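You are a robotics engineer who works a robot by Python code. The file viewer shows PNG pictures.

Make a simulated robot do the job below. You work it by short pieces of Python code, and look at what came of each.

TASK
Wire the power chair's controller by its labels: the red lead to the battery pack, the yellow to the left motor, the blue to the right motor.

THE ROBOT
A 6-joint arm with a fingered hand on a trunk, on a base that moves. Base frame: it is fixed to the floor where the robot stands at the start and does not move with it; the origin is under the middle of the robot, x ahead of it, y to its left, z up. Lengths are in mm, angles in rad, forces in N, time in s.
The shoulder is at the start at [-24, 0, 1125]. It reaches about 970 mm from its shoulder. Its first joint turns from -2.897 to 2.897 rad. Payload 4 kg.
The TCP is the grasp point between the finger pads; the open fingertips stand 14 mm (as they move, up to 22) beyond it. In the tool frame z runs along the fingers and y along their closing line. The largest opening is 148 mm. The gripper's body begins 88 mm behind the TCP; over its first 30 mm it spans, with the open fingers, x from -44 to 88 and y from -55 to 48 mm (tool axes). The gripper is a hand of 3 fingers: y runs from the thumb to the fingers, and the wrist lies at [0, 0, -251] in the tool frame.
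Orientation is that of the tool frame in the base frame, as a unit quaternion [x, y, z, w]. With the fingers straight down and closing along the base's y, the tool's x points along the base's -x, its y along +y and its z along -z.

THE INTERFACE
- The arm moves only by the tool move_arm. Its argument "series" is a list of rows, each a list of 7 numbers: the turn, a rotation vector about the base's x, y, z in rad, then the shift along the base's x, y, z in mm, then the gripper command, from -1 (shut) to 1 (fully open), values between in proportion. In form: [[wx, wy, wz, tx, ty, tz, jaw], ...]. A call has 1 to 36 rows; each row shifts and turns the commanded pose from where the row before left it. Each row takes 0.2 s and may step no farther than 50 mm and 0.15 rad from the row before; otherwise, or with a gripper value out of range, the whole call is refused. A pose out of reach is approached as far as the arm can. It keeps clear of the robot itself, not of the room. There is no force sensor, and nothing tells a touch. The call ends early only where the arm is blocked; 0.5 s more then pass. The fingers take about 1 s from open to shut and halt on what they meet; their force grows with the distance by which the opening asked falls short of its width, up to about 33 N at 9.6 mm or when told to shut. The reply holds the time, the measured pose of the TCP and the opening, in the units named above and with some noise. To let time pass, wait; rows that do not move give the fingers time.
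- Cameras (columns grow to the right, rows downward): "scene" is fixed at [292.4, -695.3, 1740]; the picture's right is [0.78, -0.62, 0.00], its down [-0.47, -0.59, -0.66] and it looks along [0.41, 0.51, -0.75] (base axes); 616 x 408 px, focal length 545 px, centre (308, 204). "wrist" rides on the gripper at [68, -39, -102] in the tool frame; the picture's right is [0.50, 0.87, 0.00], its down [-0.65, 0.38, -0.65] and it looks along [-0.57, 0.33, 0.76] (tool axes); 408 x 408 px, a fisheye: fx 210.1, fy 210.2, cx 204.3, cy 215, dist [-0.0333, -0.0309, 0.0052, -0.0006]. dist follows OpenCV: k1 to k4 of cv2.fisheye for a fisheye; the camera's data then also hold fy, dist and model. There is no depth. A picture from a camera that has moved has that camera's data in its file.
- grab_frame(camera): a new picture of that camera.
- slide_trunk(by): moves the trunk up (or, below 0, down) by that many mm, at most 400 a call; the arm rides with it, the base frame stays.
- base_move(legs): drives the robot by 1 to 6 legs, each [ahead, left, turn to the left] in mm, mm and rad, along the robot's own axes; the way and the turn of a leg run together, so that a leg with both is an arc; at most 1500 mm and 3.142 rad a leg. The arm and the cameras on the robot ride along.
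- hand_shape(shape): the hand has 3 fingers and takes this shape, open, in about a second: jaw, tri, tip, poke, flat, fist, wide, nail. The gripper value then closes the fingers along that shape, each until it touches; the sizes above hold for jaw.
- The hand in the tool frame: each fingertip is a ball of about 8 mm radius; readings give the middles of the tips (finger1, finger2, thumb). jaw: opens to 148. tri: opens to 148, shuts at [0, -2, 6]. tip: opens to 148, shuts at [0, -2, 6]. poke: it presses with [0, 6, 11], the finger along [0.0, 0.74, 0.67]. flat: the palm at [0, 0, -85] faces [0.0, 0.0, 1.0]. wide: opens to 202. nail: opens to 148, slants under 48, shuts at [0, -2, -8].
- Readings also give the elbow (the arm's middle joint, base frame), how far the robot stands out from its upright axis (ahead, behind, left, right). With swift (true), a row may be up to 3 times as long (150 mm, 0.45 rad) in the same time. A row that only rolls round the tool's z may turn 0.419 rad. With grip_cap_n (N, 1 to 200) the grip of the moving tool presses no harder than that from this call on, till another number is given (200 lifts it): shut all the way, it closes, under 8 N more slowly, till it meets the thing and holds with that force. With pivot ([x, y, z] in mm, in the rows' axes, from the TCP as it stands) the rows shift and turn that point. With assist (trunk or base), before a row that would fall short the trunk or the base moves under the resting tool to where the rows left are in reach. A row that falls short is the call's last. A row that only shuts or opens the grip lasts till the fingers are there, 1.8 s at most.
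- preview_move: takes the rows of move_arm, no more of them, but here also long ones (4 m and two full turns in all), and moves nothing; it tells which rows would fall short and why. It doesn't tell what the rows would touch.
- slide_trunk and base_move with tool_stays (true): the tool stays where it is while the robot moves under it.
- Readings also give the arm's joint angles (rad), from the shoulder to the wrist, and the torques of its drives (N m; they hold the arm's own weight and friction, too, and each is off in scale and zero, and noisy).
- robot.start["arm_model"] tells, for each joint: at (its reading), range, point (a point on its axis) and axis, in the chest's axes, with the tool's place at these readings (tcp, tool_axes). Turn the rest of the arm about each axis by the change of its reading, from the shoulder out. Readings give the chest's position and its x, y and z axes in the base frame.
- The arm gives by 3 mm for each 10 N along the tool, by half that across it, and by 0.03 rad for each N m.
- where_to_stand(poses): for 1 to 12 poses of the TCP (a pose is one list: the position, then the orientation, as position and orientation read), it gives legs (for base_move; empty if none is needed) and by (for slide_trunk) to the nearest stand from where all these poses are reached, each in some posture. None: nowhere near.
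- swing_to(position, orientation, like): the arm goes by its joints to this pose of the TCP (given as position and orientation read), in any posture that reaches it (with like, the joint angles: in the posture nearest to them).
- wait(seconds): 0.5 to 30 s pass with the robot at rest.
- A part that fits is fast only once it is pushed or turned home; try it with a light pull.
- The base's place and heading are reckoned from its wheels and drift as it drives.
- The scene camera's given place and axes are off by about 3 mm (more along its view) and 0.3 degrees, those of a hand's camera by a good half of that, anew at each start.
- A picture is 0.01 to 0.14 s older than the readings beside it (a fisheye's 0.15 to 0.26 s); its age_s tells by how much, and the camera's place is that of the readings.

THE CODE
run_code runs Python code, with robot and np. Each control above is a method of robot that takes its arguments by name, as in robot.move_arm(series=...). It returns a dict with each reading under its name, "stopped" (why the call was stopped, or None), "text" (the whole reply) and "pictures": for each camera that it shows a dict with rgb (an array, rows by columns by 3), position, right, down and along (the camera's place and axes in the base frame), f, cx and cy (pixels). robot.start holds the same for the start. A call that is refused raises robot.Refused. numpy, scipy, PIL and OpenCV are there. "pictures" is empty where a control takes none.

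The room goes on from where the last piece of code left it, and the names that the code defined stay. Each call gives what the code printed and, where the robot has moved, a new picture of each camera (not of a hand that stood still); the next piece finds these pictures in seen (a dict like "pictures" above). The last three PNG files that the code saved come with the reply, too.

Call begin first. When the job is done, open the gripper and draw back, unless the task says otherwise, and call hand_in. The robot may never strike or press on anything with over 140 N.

Request:
begin()

```text
The code runs in /workdir/runs/start0.
time_s: 0.0
position: [429.8, -123.3, 1186.2]
orientation: [0.0, 1.0, 0.0, 0.0]
width: 147.7
shape: jaw
fingertips: [[71.0, 41.2, 6.4], [-70.8, 40.9, 6.0], [-0.2, -82.2, 5.7]]
joint angles: [0.291, 0.11, 0.0, 1.569, 0.038, 1.335, -1.869]
joint torques: [-1.27, -15.02, -0.01, -6.47, -0.16, 0.21, 0.06]
elbow: [100.9, -21.6, 1479.9]
trunk travel left (down, up): [-275.0, 42.0]
robot x, y, heading: [0.5, 1.0, -0.002]
stands out: [512.0, 278.0, 362.0, 260.0]
chest position: [-54.1, -0.0, 1129.8]
chest axes: [[0.9912, 0.0, -0.1322], [0.0, 1.0, 0.0], [0.1322, 0.0, 0.9912]]
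at 0 s; pictures: scene, wrist
```

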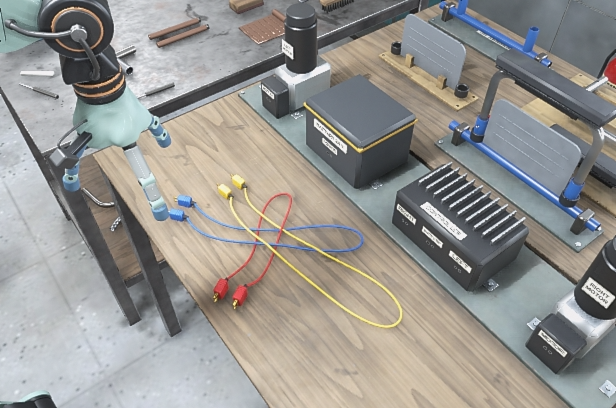

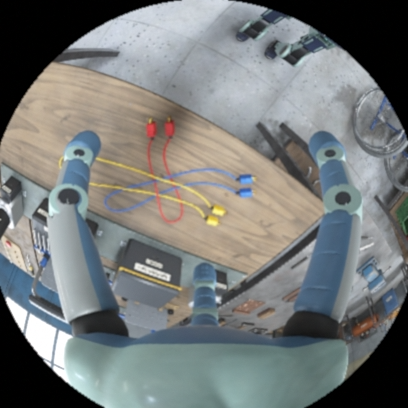

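```python
from PIL import Image
import cv2
print({k:v for k,v in robot.start.items() if k not in('pictures','text')})
for c,p in robot.start['pictures'].items():
    print(c,{k:v for k,v in p.items() if k!='rgb'})
def save(rgb,name,s=3,box=None):
    im=Image.fromarray(rgb)
    if box: im=im.crop(box)
    im=im.resize((int(im.width*s),int(im.height*s)),Image.BICUBIC); im.save(name)
save(robot.start['pictures']['scene']['rgb'],'a.png',3)
save(robot.start['pictures']['wrist']['rgb'],'b.png',3)
```

```text
{'stopped': None, 'time_s': 0.0, 'position': [429.8, -123.3, 1186.2], 'orientation': [0.0, 1.0, 0.0, 0.0], 'width': 147.7, 'shape': 'jaw', 'fingertips': [[71.0, 41.2, 6.4], [-70.8, 40.9, 6.0], [-0.2, -82.2, 5.7]], 'joint angles': [0.291, 0.11, 0.0, 1.569, 0.038, 1.335, -1.869], 'joint torques': [-1.27, -15.02, -0.01, -6.47, -0.16, 0.21, 0.06], 'elbow': [100.9, -21.6, 1479.9], 'trunk travel left (down, up)': [-275.0, 42.0], 'robot x, y, heading': [0.5, 1.0, -0.002], 'stands out': [512.0, 278.0, 362.0, 260.0], 'chest position': [-54.1, -0.0, 1129.8], 'chest axes': [[0.9912, 0.0, -0.1322], [0.0, 1.0, 0.0], [0.1322, 0.0, 0.9912]], 'arm_model': {'at': [0.29182, 0.11083, 0.0, 1.56818, 0.03927, 1.33518, -1.86942], 'range': [[-2.86234, 2.86234], [-1.46608, 2.05949], [0.0, 0.0], [0.03491, 2.56563], [-2.86234, 2.86234], [-2.00713, 2.00713], [-3.00197, 3.00197]], 'point': [[30.0, 0.0, -167.5], [30.0, 0.0, 0.0], [41.9, -3.6, 111.6], [105.8, -22.8, 367.9], [215.1, -55.6, 393.7], [438.8, -122.8, 368.3], [448.1, -122.8, 299.0]], 'axis': [[0.0, 0.0, -1.0], [0.2877, 0.9577, 0.0], [0.0, 0.0, 0.0], [0.2877, 0.9577, 0.0], [0.9521, -0.286, -0.1081], [0.2916, 0.9558, 0.039], [0.1327, 0.0, -0.9912]], 'slides': [False, False, False, False, False, False, False], 'tcp': [472.1, -122.8, 119.9], 'tool_axes':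 [[-0.9912, -0.0001, -0.1327], [-0.0001, 1.0, 0.0], [0.1327, 0.0, -0.9912]]}}
scene {'position': array([ 292.4, -695.3, 1740. ]), 'right': array([ 0.7835, -0.6214,  0.    ]), 'down': array([-0.469 , -0.5913, -0.656 ]), 'along': array([ 0.4076,  0.514 , -0.7547]), 'f': 544.7, 'cx': 308.0, 'cy': 204.0, 'age_s': 0.023}
wrist {'position': array([ 363. , -163.6, 1289.3]), 'right': array([-5.001e-01,  8.660e-01,  1.000e-04]), 'down': array([0.6548, 0.378 , 0.6545]), 'along': array([ 0.5668,  0.3273, -0.7561]), 'f': 210.1, 'cx': 204.3, 'cy': 215.0, 'fy': 210.2, 'dist': array([-0.0333, -0.0309,  0.0052, -0.0006]), 'model': 'fisheye', 'age_s': 0.206}
at 0 s; pictures: a.png, b.png
```

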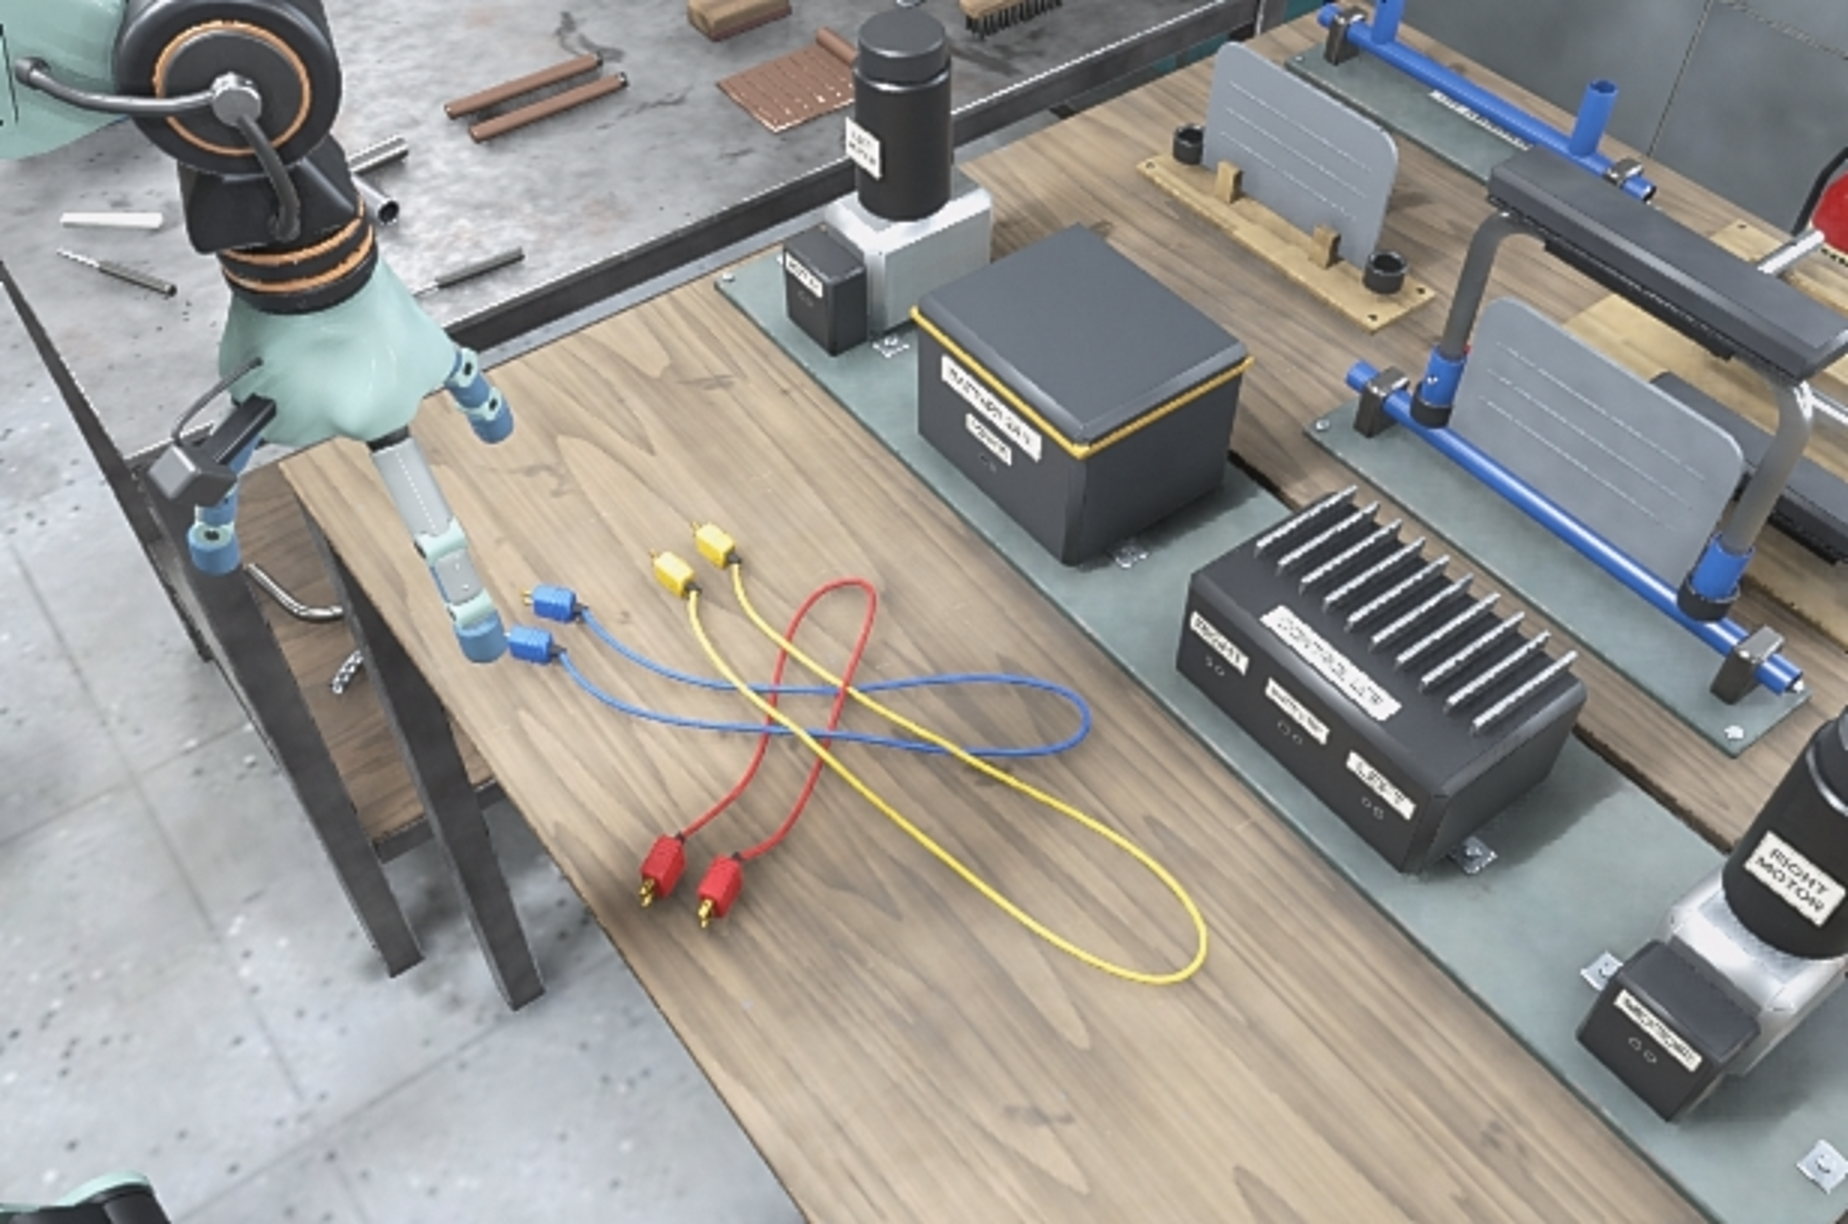

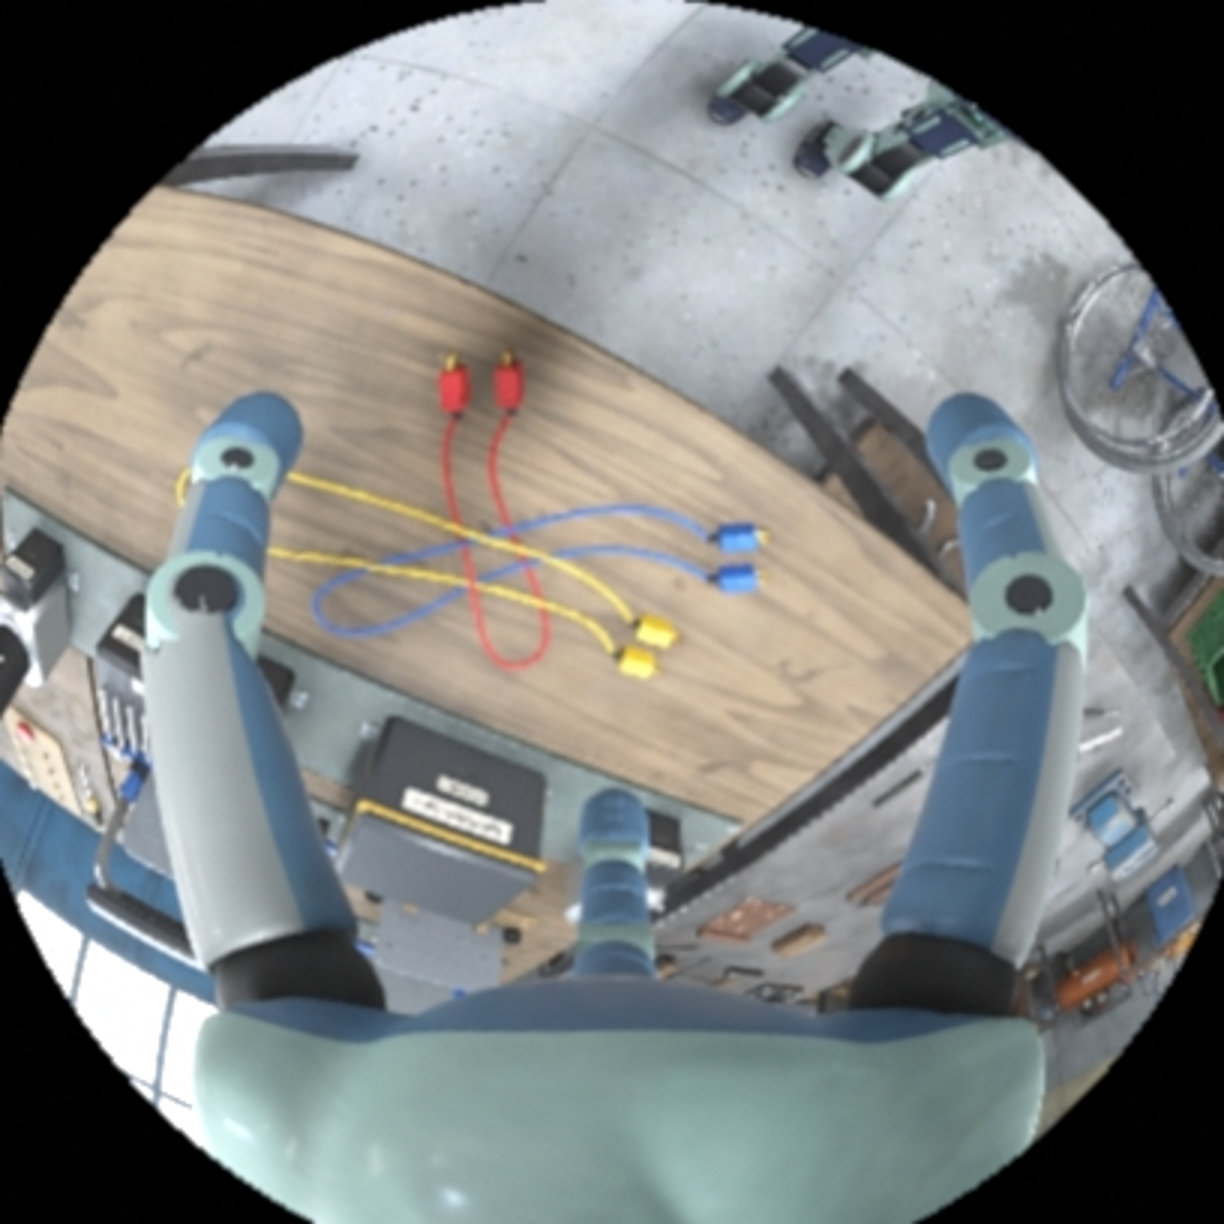

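```python
from scipy.spatial.transform import Rotation as Rot
def ray(p,u,v):
    x=(u-p['cx'])/p['f']; y=(v-p['cy'])/p.get('fy',p['f'])
    if p.get('model')=='fisheye':
        td=np.hypot(x,y); k=p['dist']; t=td
        for _ in range(30):
            f=t*(1+k[0]*t**2+k[1]*t**4+k[2]*t**6+k[3]*t**8)-td
            df=1+3*k[0]*t**2+5*k[1]*t**4+7*k[2]*t**6+9*k[3]*t**8
            t-=f/df
        s=np.sin(t)/max(td,1e-9); d=np.array([x*s,y*s,np.cos(t)])
    else: d=np.array([x,y,1.])
    d=d[0]*np.array(p['right'])+d[1]*np.array(p['down'])+d[2]*np.array(p['along'])
    return np.array(p['position'],float),d/np.linalg.norm(d)
def proj(p,P):
    P=np.asarray(P,float)-p['position']
    x=P@p['right'];y=P@p['down'];z=P@p['along']
    if p.get('model')=='fisheye':
        r=np.hypot(x,y);t=np.arctan2(r,z);k=p['dist']
        td=t*(1+k[0]*t**2+k[1]*t**4+k[2]*t**6+k[3]*t**8)
        r=np.maximum(r,1e-9)
        return np.stack([p['cx']+p['f']*td*x/r,p['cy']+p['fy']*td*y/r],-1)
    return np.stack([p['cx']+p['f']*x/z,p['cy']+p['f']*y/z],-1)
def tri(rays):
    A=np.zeros((3,3));b=np.zeros(3)
    for o,d in rays:
        M=np.eye(3)-np.outer(d,d);A+=M;b+=M@o
    P=np.linalg.solve(A,b)
    return P,[round(float(np.linalg.norm(np.cross(P-o,d))),2) for o,d in rays]
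def onplane(p,u,v,val,ax=2):
    o,d=ray(p,u,v);return o+d*(val-o[ax])/d[ax]
S0=robot.start['pictures']['scene'];W0=robot.start['pictures']['wrist']
np.set_printoptions(precision=2,suppress=True,linewidth=150)
pairs={'r1':((663,862),(509,382)),'r2':((721,884),(454,388)),'b1':((531,645),(738,537)),'b2':((555,603),(738,578)),'y1':((674,574),(655,630)),'y2':((715,545),(637,661))}
for k,(a,b) in pairs.items():
    print(k,tri([ray(S0,a[0]/3,a[1]/3),ray(W0,b[0]/3,b[1]/3)]))
ims=[robot.grab_frame(camera='scene') for i in range(8)]
print(ims[0].keys())
Sav=np.mean([i['pictures']['scene']['rgb'] for i in ims],0).astype(np.uint8)
save(Sav,'a.png',8,(380,160,540,300))
save(Sav,'b.png',8,(150,150,330,320))
save(Sav,'c.png',8,(240,30,420,200))
```

```text
r1 (array([ 507.  , -162.8 ,  869.05]), [0.02, 0.02])
r2 (array([ 528.35, -196.44,  866.12]), [1.04, 1.04])
b1 (array([533.13,  49.9 , 862.63]), [1.21, 1.21])
b2 (array([565.91,  74.11, 862.16]), [0.98, 0.98])
y1 (array([646.5 ,  42.41, 865.27]), [0.94, 0.94])
y2 (array([685.55,  47.8 , 865.49]), [0.81, 0.81])
dict_keys(['stopped', 'text', 'taken', 'pictures'])
at 0 s; pictures: a.png, b.png, c.png
```

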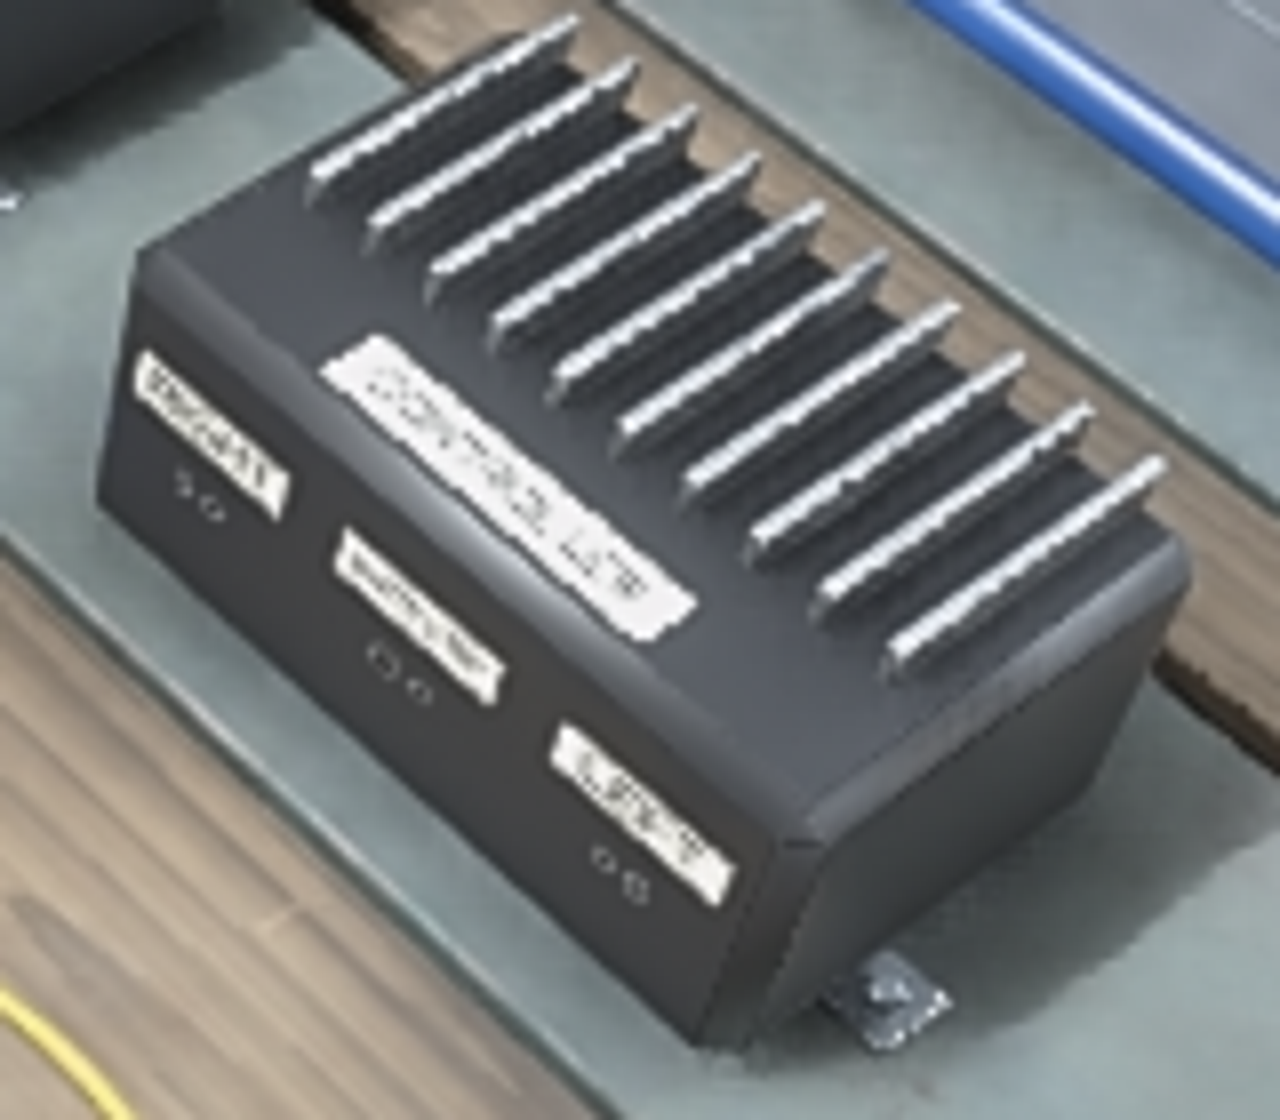

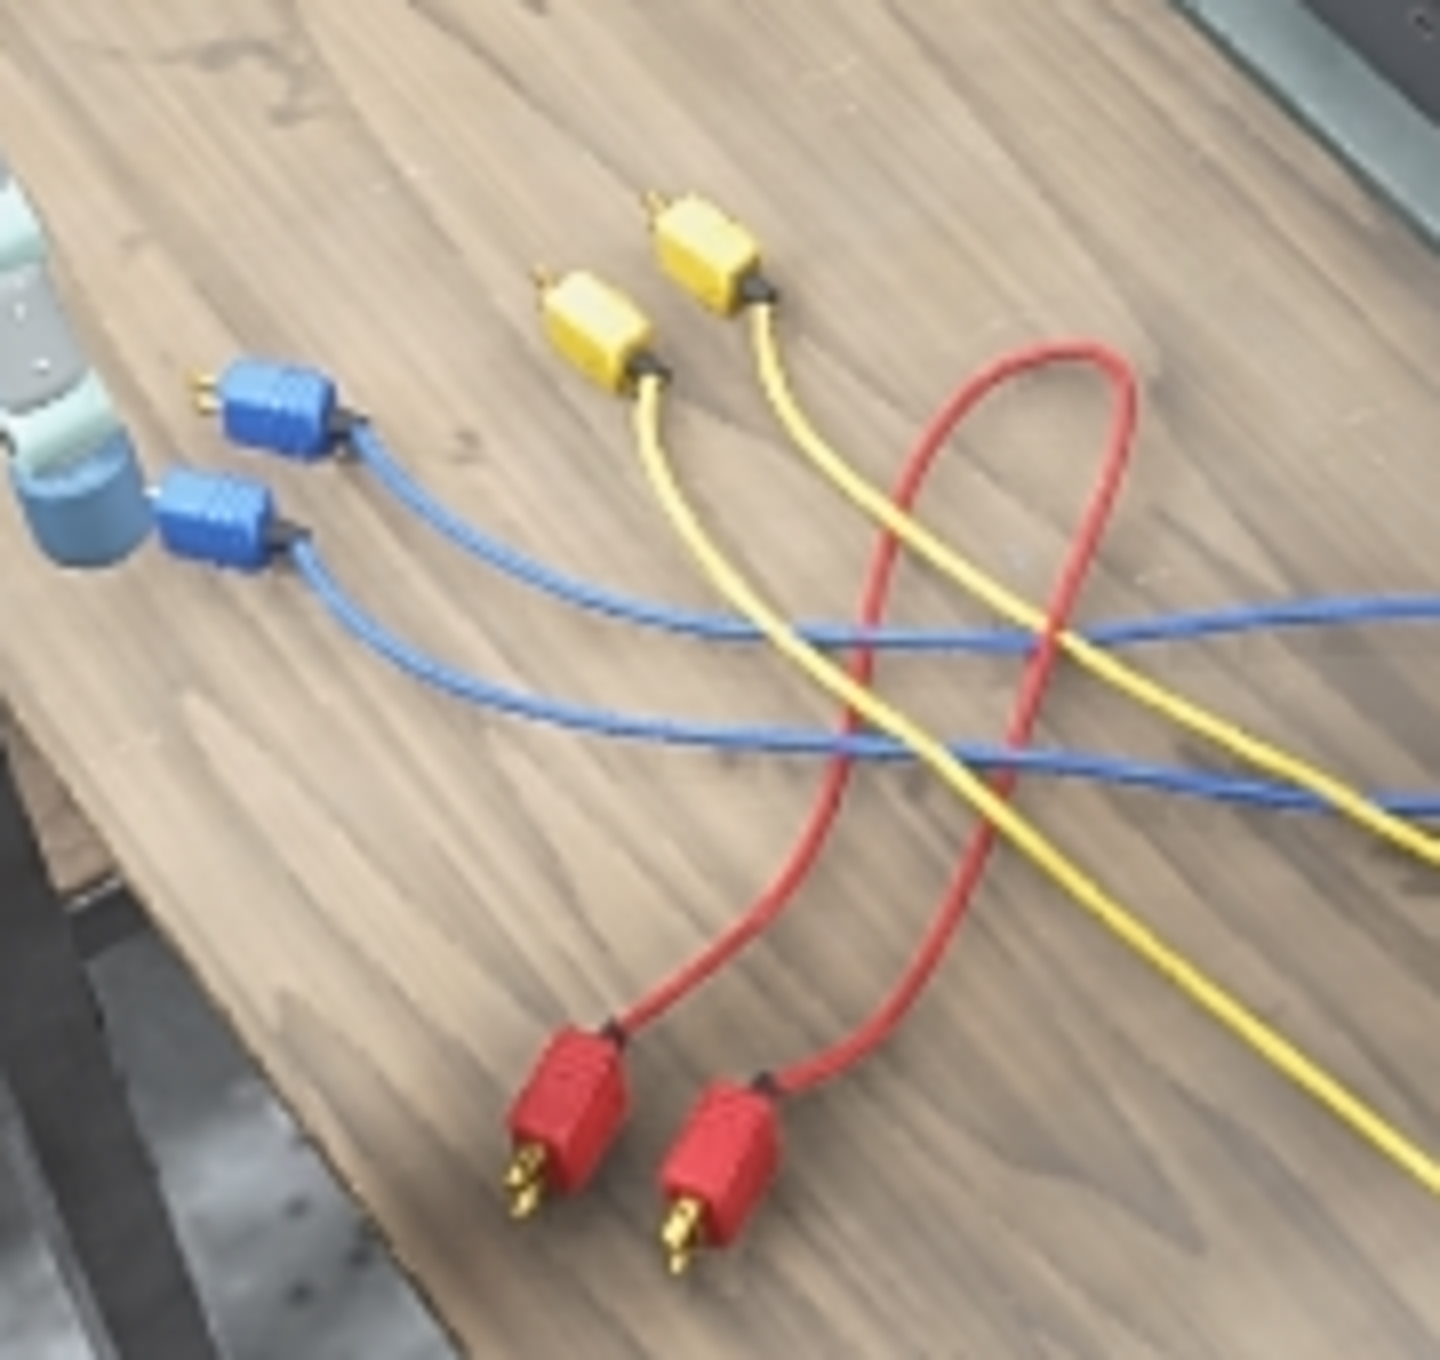

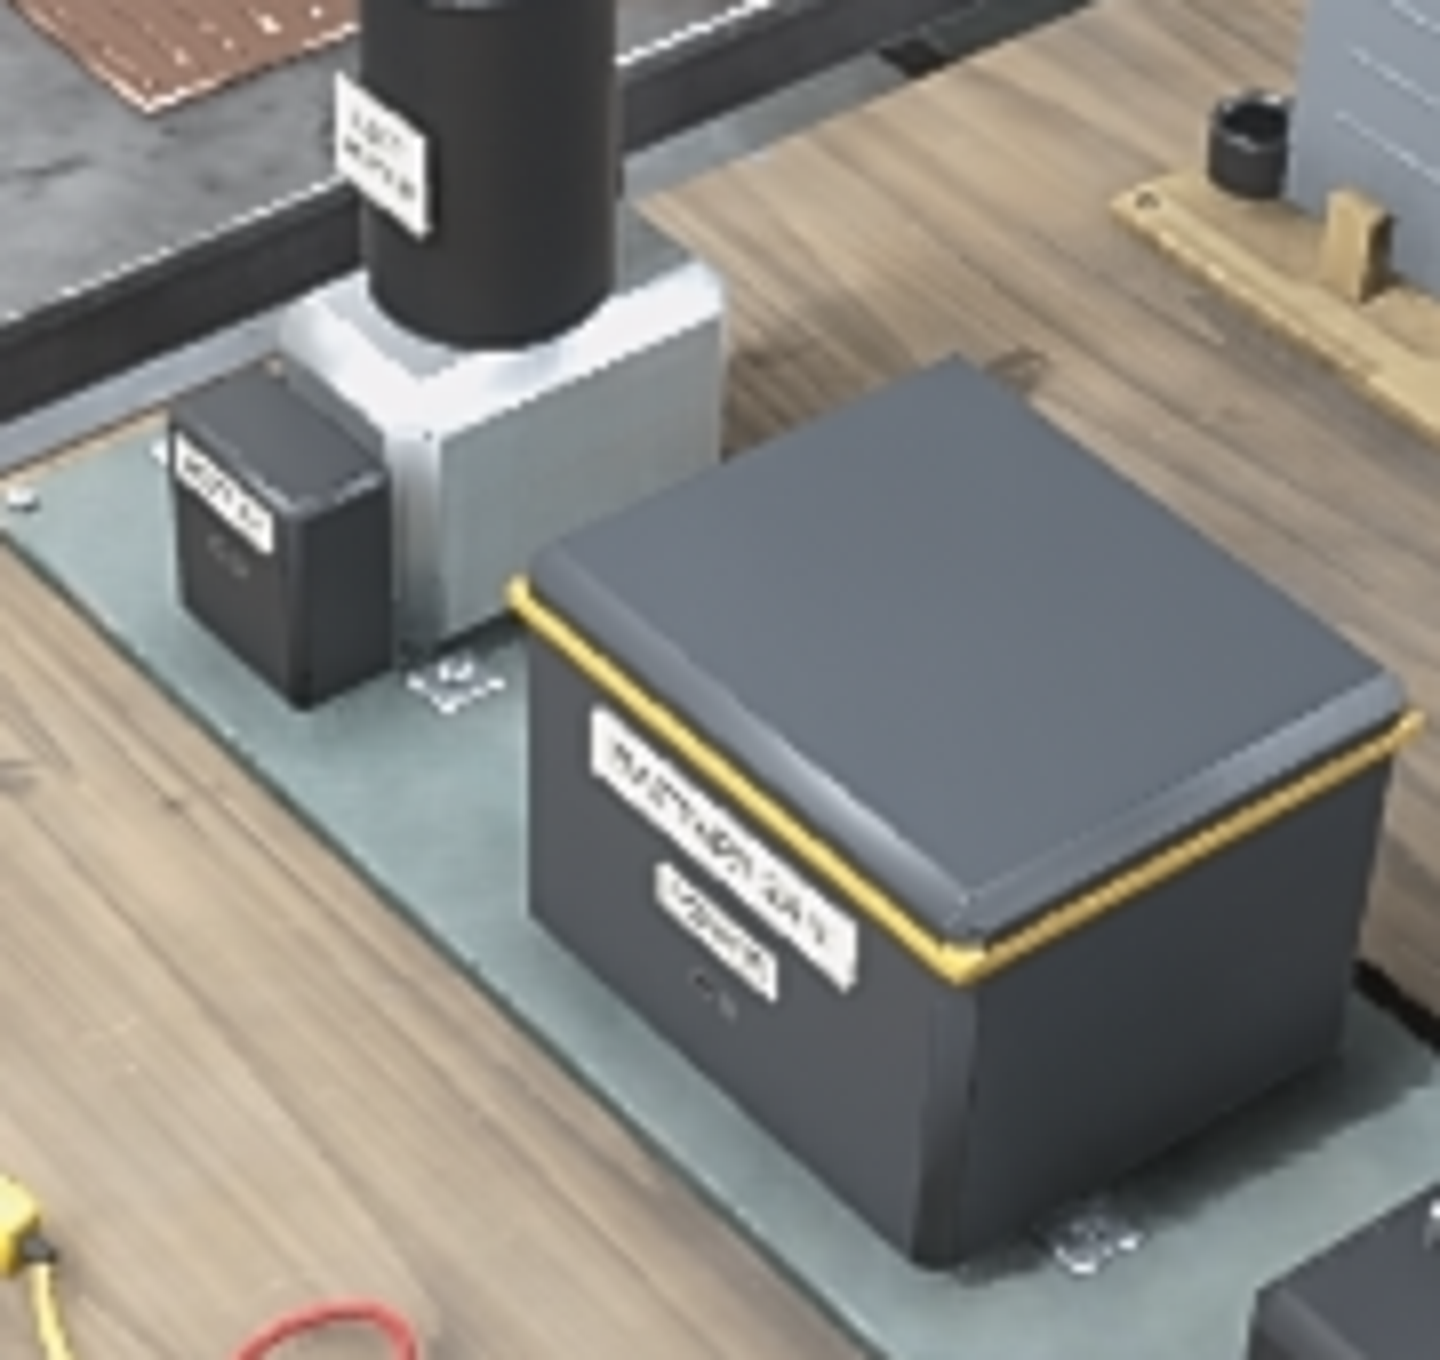

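```python
def ortho(p,rgb,z,x0,x1,y0,y1,s=1.5,grid=50):
    xs=np.arange(x1,x0,-1/s); ys=np.arange(y1,y0,-1/s)
    Y,X=np.meshgrid(ys,xs)
    P=np.stack([X,Y,np.full_like(X,z)],-1)
    uv=proj(p,P).astype(np.float32)
    im=cv2.remap(rgb,uv[...,0]-0.5,uv[...,1]-0.5,cv2.INTER_CUBIC)
    if grid:
        ov=im.copy()
        for x in range(int(np.ceil(x0/grid)*grid),int(x1),grid):
            r=int((x1-x)*s);cv2.line(ov,(0,r),(im.shape[1],r),(255,255,255),1);cv2.putText(im,str(x),(2,r-2),0,0.45,(255,0,255),1);cv2.putText(ov,str(x),(2,r-2),0,0.45,(255,0,255),1)
        for y in range(int(np.ceil(y0/grid)*grid),int(y1),grid):
            c=int((y1-y)*s);cv2.line(ov,(c,0),(c,im.shape[0]),(255,255,255),1);cv2.putText(im,str(y),(c+2,12),0,0.45,(255,0,255),1);cv2.putText(ov,str(y),(c+2,12),0,0.45,(255,0,255),1)
        im=cv2.addWeighted(im,0.7,ov,0.3,0)
    return im
Image.fromarray(ortho(S0,Sav,855,350,1200,-800,450,1.3)).save('a.png')
for n,(u,v) in {'cR':(1177,668),'cL':(1408,868),'bL':(919,432),'bR':(1063,562),'mL1':(788,315),'mL2':(833,355),'mR1':(1578,1040),'mR2':(1670,1118)}.items():
    print(n,onplane(S0,u/3,v/3,858))
```

```text
cR [ 874.4  -244.16  858.  ]
cL [ 874.79 -451.2   858.  ]
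bL [882.86  55.64 858.  ]
bR [ 879.01 -119.93  858.  ]
mL1 [885.93 239.05 858.  ]
mL2 [884.97 173.26 858.  ]
mR1 [ 861.98 -590.18  858.  ]
mR2 [ 863.37 -651.82  858.  ]
at 0 s; pictures: a.png
```

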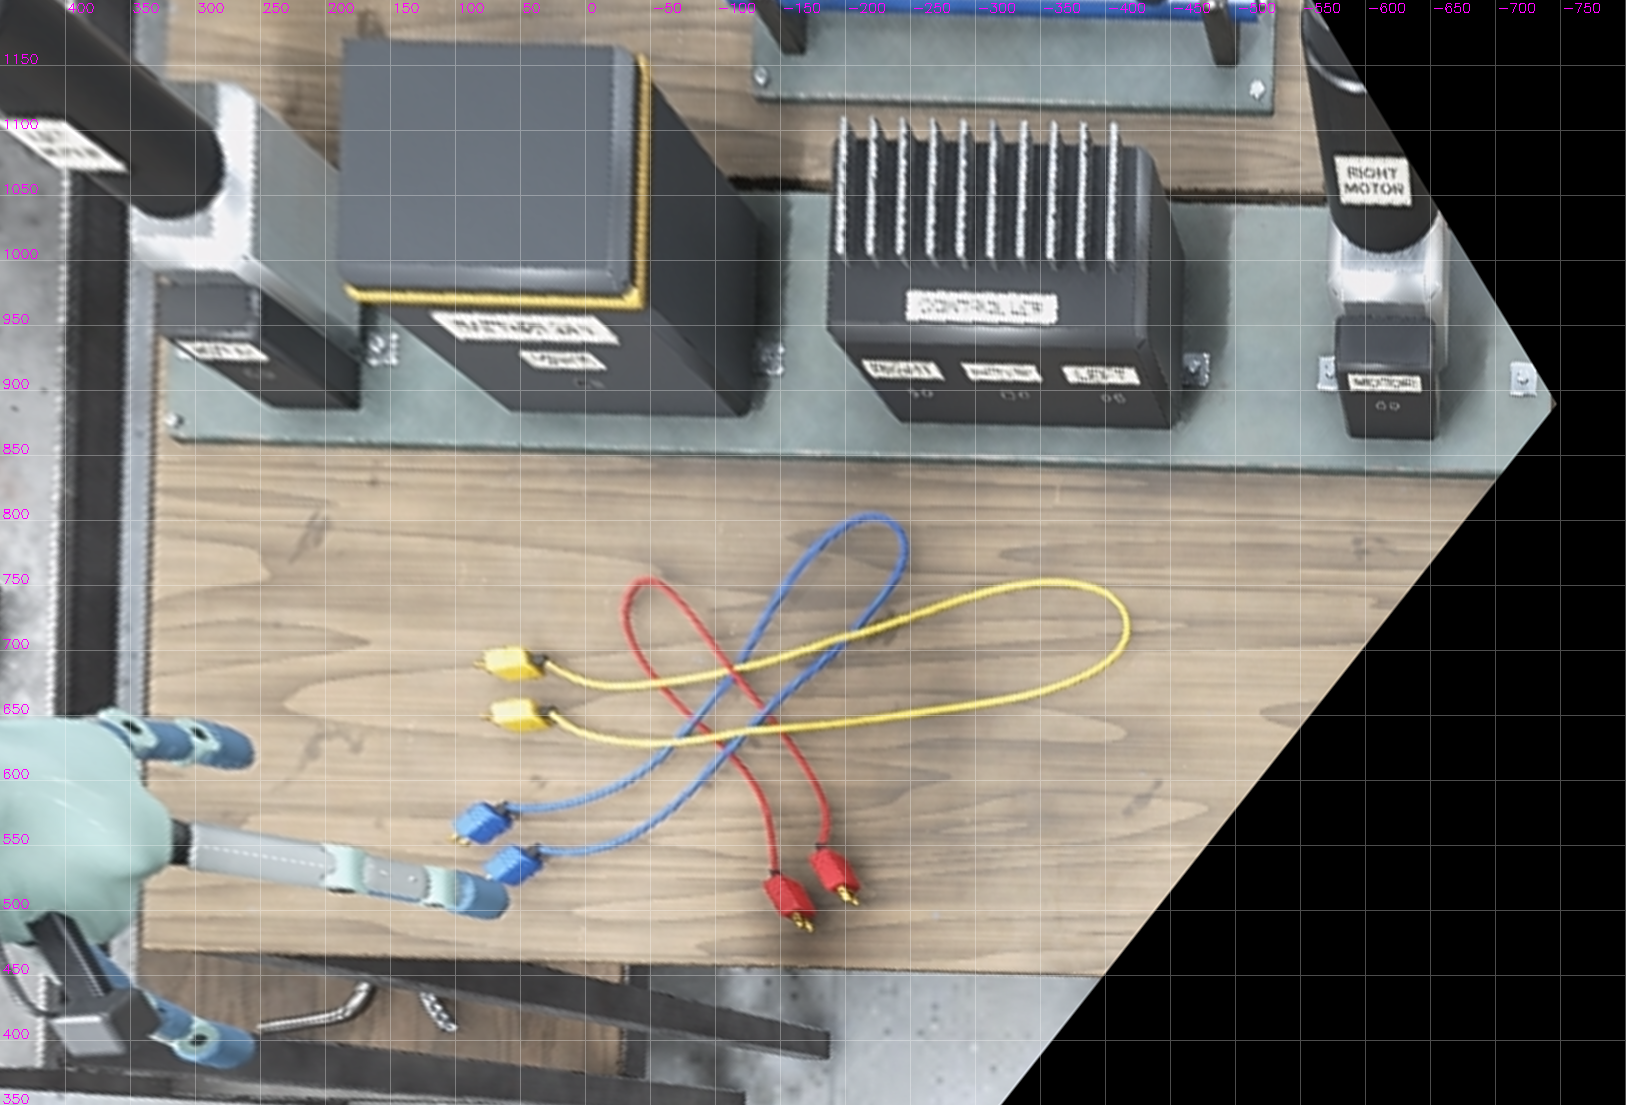

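```python
for sh in ['jaw','tri','tip','nail']:
    r=robot.hand_shape(shape=sh)
    print(sh)
    for g in [0.3,-0.2,-0.4,-0.55,-0.7,-0.85,-1]:
        r=robot.move_arm(series=[[0,0,0,0,0,0,g]])
        print(g,r['width'],r['fingertips'],r['time_s'])
        if g==-0.7: globals()['im_'+sh]=r['pictures']['wrist']['rgb']
save(np.vstack([np.hstack([im_jaw,im_tri]),np.hstack([im_tip,im_nail])]),'a.png',1.8)
```

```text
jaw
0.3 95.4 [[48.1, 27.8, 6.5], [-48.3, 27.9, 6.4], [0.1, -56.4, 6.0]] 2.5
-0.2 58.2 [[32.8, 18.2, 6.4], [-31.8, 18.2, 6.1], [0.0, -38.2, 6.2]] 3.9
-0.4 43.9 [[25.1, 14.9, 6.6], [-25.0, 14.6, 6.1], [-0.7, -29.7, 5.8]] 5.0
-0.55 33.0 [[19.6, 10.8, 5.7], [-20.1, 11.4, 5.6], [0.5, -23.2, 5.4]] 6.2
-0.7 20.3 [[14.8, 9.7, 5.4], [-14.8, 9.6, 4.5], [0.2, -16.9, 5.8]] 7.2
Traceback (most recent call last):
  File "code4", line 8, in <module>
    if g==-0.7: globals()['im_'+sh]=r['pictures']['wrist']['rgb']
                                    ~~~~~~~~~~~~~^^^^^^^^^
KeyError: 'wrist'
at 7 s; pictures: scene, wrist
```

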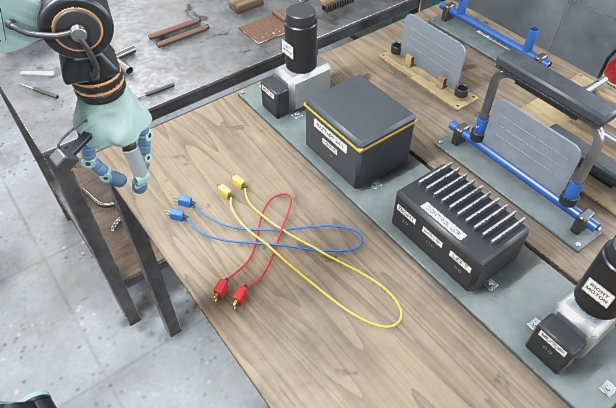

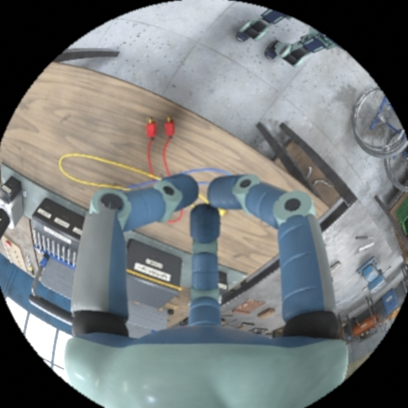

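```python
def grab(c='wrist'):
    return robot.grab_frame(camera=c)['pictures'][c]
ims={}
for sh in ['jaw','tri','tip','nail']:
    r=robot.hand_shape(shape=sh)
    print(sh)
    for g in [-0.2,-0.4,-0.55,-0.7,-0.85,-1]:
        r=robot.move_arm(series=[[0,0,0,0,0,0,g]])
        print(g,r['width'],r['fingertips'],r['time_s'])
        if g==-0.7: ims[sh]=grab()['rgb']
save(np.vstack([np.hstack([ims['jaw'],ims['tri']]),np.hstack([ims['tip'],ims['nail']])]),'a.png',1.8)
```

```text
jaw
-0.2 58.4 [[31.9, 18.2, 6.6], [-31.9, 18.2, 5.6], [0.1, -38.2, 6.0]] 10.2
-0.4 43.2 [[26.1, 15.4, 6.0], [-25.2, 15.5, 6.3], [0.2, -29.3, 6.0]] 11.5
-0.55 30.2 [[12.1, 6.6, 2.6], [-11.9, 6.8, 2.3], [-0.5, -17.3, 2.5]] 12.4
-0.7 21.1 [[15.6, 8.0, 6.6], [-15.3, 7.8, 5.6], [-0.3, -17.9, 6.1]] 13.5
-0.85 11.5 [[5.3, 3.0, 2.4], [-5.6, 3.1, 2.2], [0.1, -7.8, 3.1]] 14.6
-1 0.1 [[5.5, 3.4, 6.5], [-5.0, 2.7, 6.2], [0.8, -4.6, 5.0]] 15.7
tri
-0.2 57.1 [[29.8, 18.1, 6.5], [-30.2, 17.7, 5.8], [-0.6, -37.2, 6.4]] 18.9
-0.4 41.7 [[22.3, 12.3, 4.8], [-22.4, 12.1, 5.2], [0.2, -26.4, 4.7]] 20.0
-0.55 33.1 [[20.2, 11.0, 5.1], [-20.3, 11.1, 6.2], [-0.1, -23.5, 4.8]] 20.9
-0.7 20.9 [[15.4, 9.4, 6.5], [-16.2, 8.7, 6.4], [0.0, -19.3, 6.0]] 21.9
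-0.85 11.6 [[10.1, 5.9, 5.1], [-9.8, 6.2, 4.8], [0.7, -13.0, 4.9]] 22.6
-1 0.1 [[5.0, 2.9, 5.5], [-5.1, 3.9, 5.2], [0.3, -6.0, 5.4]] 23.6
tip
-0.2 58.4 [[30.7, 18.9, 6.6], [-31.0, 18.7, 6.4], [-0.2, -37.1, 6.3]] 26.8
-0.4 44.7 [[25.0, 15.1, 4.9], [-25.0, 15.0, 5.7], [0.3, -29.3, 5.5]] 27.9
-0.55 31.1 [[15.5, 9.1, 4.5], [-15.8, 8.7, 4.5], [0.1, -19.8, 3.6]] 28.9
-0.7 21.2 [[11.3, 6.4, 2.9], [-10.7, 6.1, 2.8], [0.0, -16.1, 3.6]] 30.1
-0.85 9.9 [[9.7, 5.7, 5.9], [-9.2, 6.1, 4.4], [-0.2, -13.2, 5.2]] 30.9
-1 0.0 [[5.0, 3.4, 4.8], [-5.1, 3.6, 5.2], [-0.3, -4.2, 5.1]] 32.0
nail
-0.2 56.5 [[32.2, 17.6, -2.0], [-32.4, 18.0, -1.3], [0.4, -37.4, -0.3]] 35.2
-0.4 42.0 [[23.7, 13.5, -9.0], [-24.0, 13.9, -9.2], [-0.7, -30.4, -8.7]] 36.5
-0.55 30.1 [[20.3, 11.9, -9.2], [-20.7, 12.2, -8.4], [-0.2, -23.8, -7.6]] 37.6
-0.7 21.6 [[15.5, 8.4, -8.3], [-14.7, 9.2, -9.3], [0.3, -19.2, -8.0]] 38.8
-0.85 10.3 [[7.7, 3.1, -12.0], [-7.0, 3.7, -12.1], [0.0, -8.4, -11.2]] 39.6
-1 0.0 [[5.4, 3.1, -7.3], [-5.2, 3.1, -8.4], [-0.1, -5.6, -8.8]] 40.5
at 41 s; pictures: scene, wrist, a.png
```

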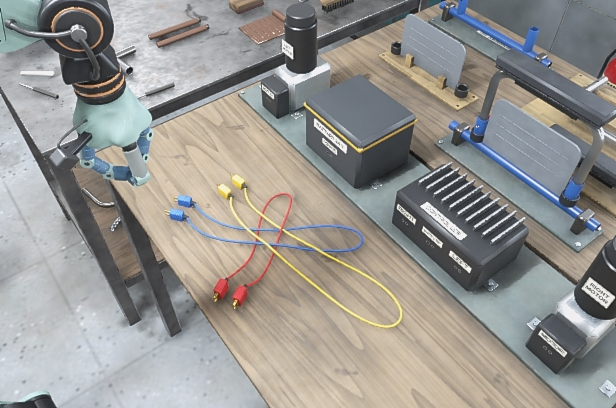

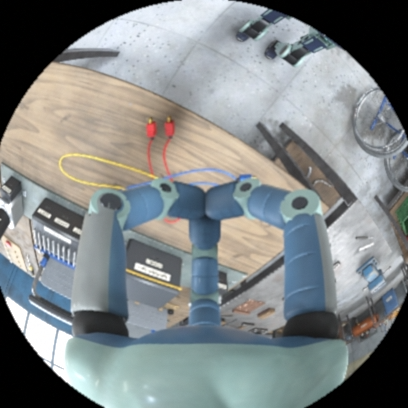

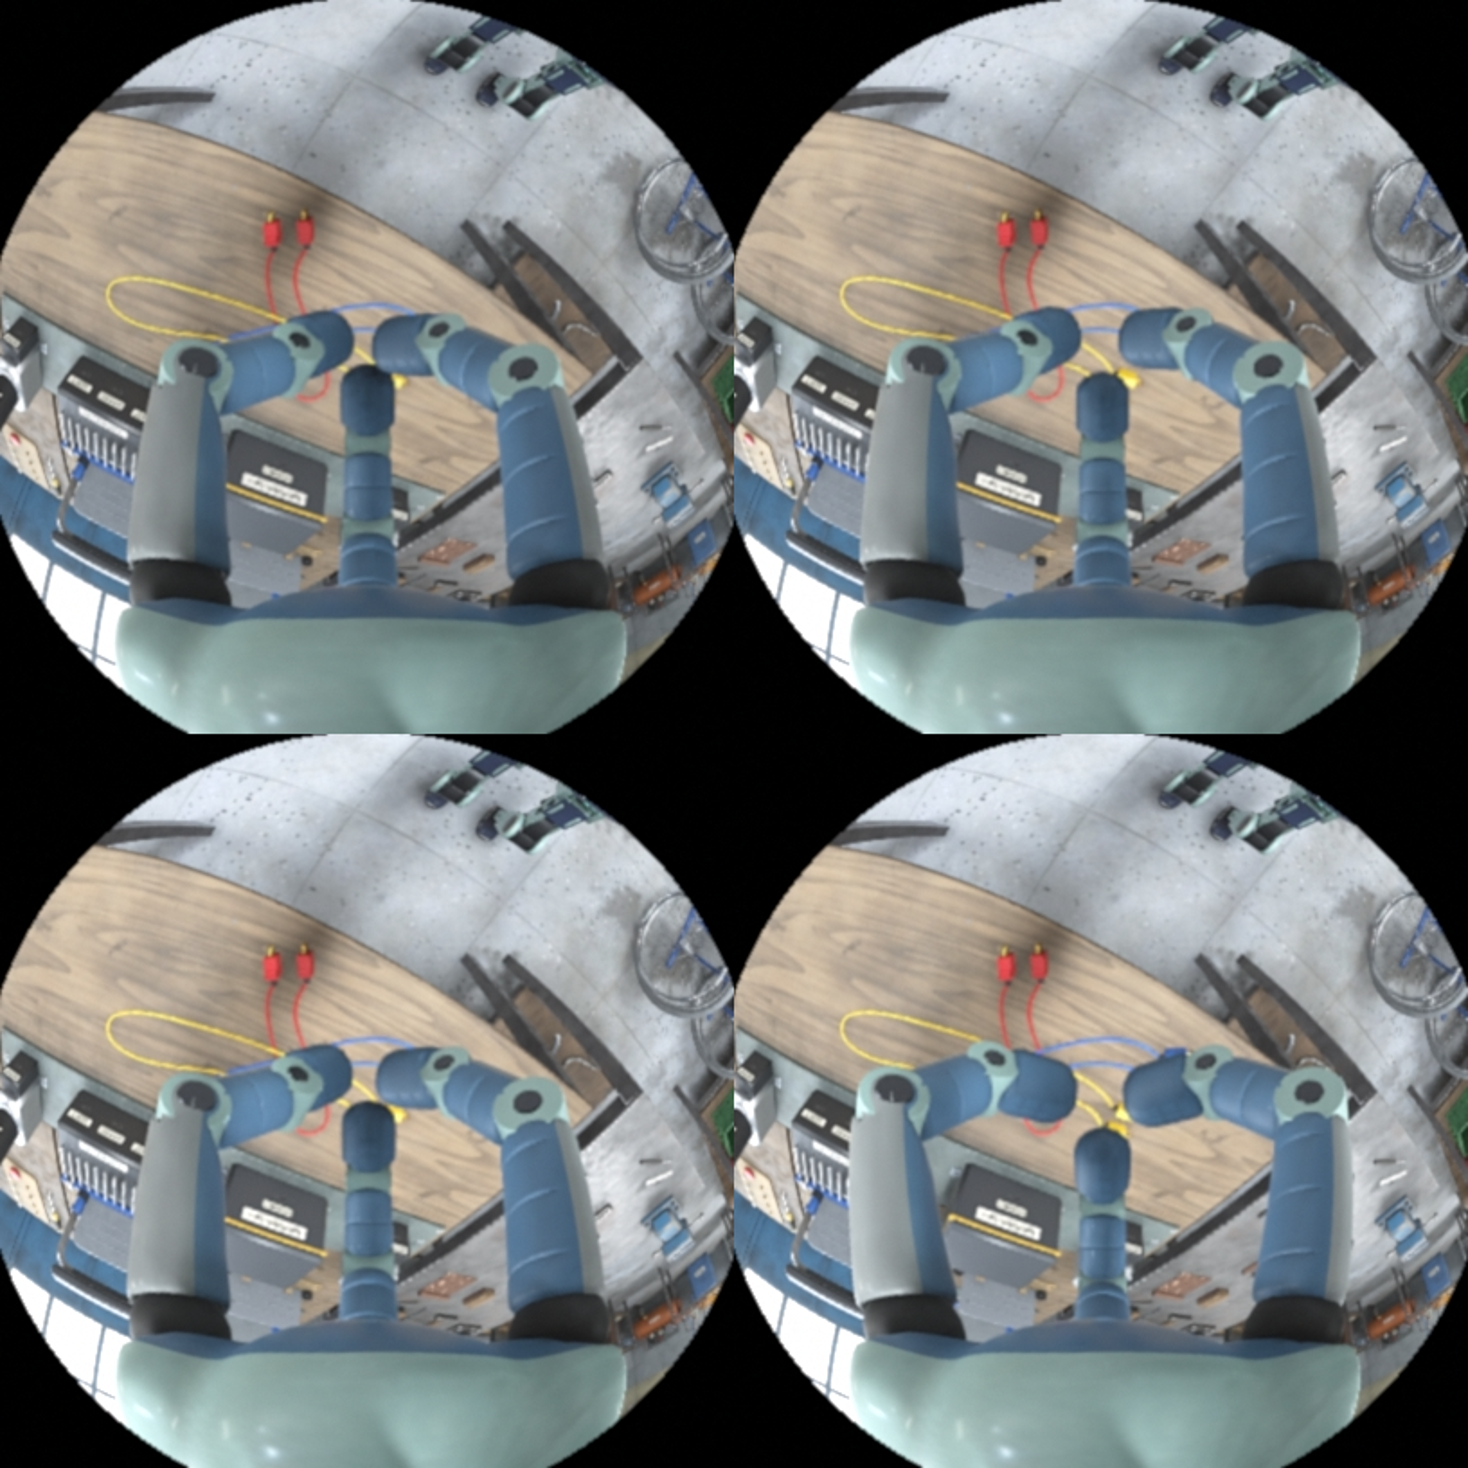

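```python
R0=Rot.from_quat([0,1,0,0])
class St: pass
st=St(); st.P=np.array([429.8,-123.3,1186.2]); st.R=R0; st.g=1.0; st.r=None
def rows_to(P,R,g,P0,Ra,step=40,rstep=0.13,minn=1):
    d=np.array(P,float)-P0; w=(R*Ra.inv()).as_rotvec()
    n=max(minn,int(np.ceil(np.linalg.norm(d)/step)),int(np.ceil(np.linalg.norm(w)/rstep)))
    return [list(map(float,np.r_[w/n,d/n,g])) for i in range(n)]
def show(r):
    R=Rot.from_quat(r['orientation'])
    print('t',r['time_s'],'pos',r['position'],'dP',np.array(r['position'])-st.P,'dR',np.round((R*st.R.inv()).as_rotvec()*1000),'w',r['width'],'stop',r['stopped'])
def sync(r):
    st.P=np.array(r['position'],float); st.R=Rot.from_quat(r['orientation']); st.r=r
def go(P=None,R=None,g=None,step=40,rstep=0.13,minn=1,quiet=False,**kw):
    P=st.P if P is None else np.array(P,float); R=st.R if R is None else R
    g=st.g if g is None else g
    rows=rows_to(P,R,g,st.P,st.R,step,rstep,minn)
    for i in range(0,len(rows),36):
        r=robot.move_arm(series=rows[i:i+36],**kw)
        if r['stopped']:
            st.P=P;st.R=R;st.g=g;show(r);print(r['text']);sync(r);raise RuntimeError('stopped')
    st.P=P;st.R=R;st.g=g;st.r=r
    if not quiet: show(r)
    return r
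def prev(path):
    rows=[];P0=st.P;Ra=st.R
    for P,R in path:
        rows+=rows_to(P,R,st.g,P0,Ra,200,0.6);P0=np.array(P,float);Ra=R
    return robot.preview_move(series=rows)['text']
def Rz(a): return Rot.from_euler('z',a,degrees=True)
def Ry(a): return Rot.from_euler('y',a,degrees=True)
def Rx(a): return Rot.from_euler('x',a,degrees=True)
def grabn(c='wrist',n=4):
    ps=[grab(c) for i in range(n)]
    p=dict(ps[-1]); p['rgb']=np.mean([q['rgb'] for q in ps],0).round().astype(np.uint8)
    for k in ['position','right','down','along']: p[k]=np.mean([q[k] for q in ps],0)
    return p
def virt(p,target,half,size=700,up=(0,0,1)):
    # pinhole view from p's place towards target; half = half width in mm at the target
    a=np.array(target,float)-p['position'];D=np.linalg.norm(a);a/=D
    rt=np.cross(a,up);rt/=np.linalg.norm(rt);dn=np.cross(a,rt)
    f=size/2*D/half
    u,v=np.meshgrid(np.arange(size)+0.5-size/2,np.arange(size)+0.5-size/2)
    P=p['position']+(a*f+u[...,None]*rt+v[...,None]*dn)
    uv=proj(p,P).astype(np.float32)
    im=cv2.remap(p['rgb'],uv[...,0]-0.5,uv[...,1]-0.5,cv2.INTER_CUBIC)
    return dict(rgb=im,position=p['position'],right=rt,down=dn,along=a,f=f,cx=size/2,cy=size/2)
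r=robot.hand_shape(shape='jaw'); st.g=1
print(prev([([620,90,1000],R0),([620,90,910],R0)]))
r=go([620,90,1000],R0,1)
r=go([620,90,910])
print(r['text'])
robot.wait(seconds=0.5)
W1=grabn()
save(W1['rgb'],'a.png',3)
```

```text
every row is in reach
fingertips at the last pose, as now bent (base frame): [[552.0, 130.0, 902.0], [688.0, 130.0, 902.0], [620.0, 16.0, 902.0]]
t 43.8 pos [619.0, 93.2, 1000.9] dP [-1.   3.2  0.9] dR [-2.  2.  0.] w 147.5 stop None
t 44.8 pos [617.9, 90.0, 909.7] dP [-2.1  0.  -0.3] dR [0. 0. 0.] w 147.5 stop None
time_s: 44.8
position: [617.9, 90.0, 909.7]
orientation: [0.0, 1.0, 0.0, 0.0]
width: 147.5
shape: jaw
fingertips: [[70.9, 41.6, 6.1], [-70.6, 40.5, 6.1], [0.4, -82.0, 5.9]]
joint angles: [-0.141, 0.846, 0.0, 1.126, -0.021, 1.038, -1.419]
joint torques: [-1.83, -25.47, 0.12, -5.83, -0.17, 0.11, 0.09]
elbow: [305.5, 43.1, 1302.9]
joints allow a turn about the tool's z of: [4.363, -1.571]
trunk travel left (down, up): [-275.0, 42.0]
robot x, y, heading: [0.5, 1.0, -0.002]
stands out: [700.0, 278.0, 362.0, 260.0]
chest position: [-54.1, -0.0, 1129.8]
chest axes: [[0.9912, 0.0, -0.1322], [0.0, 1.0, 0.0], [0.1322, 0.0, 0.9912]]
at 45 s; pictures: scene, wrist, a.png
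```

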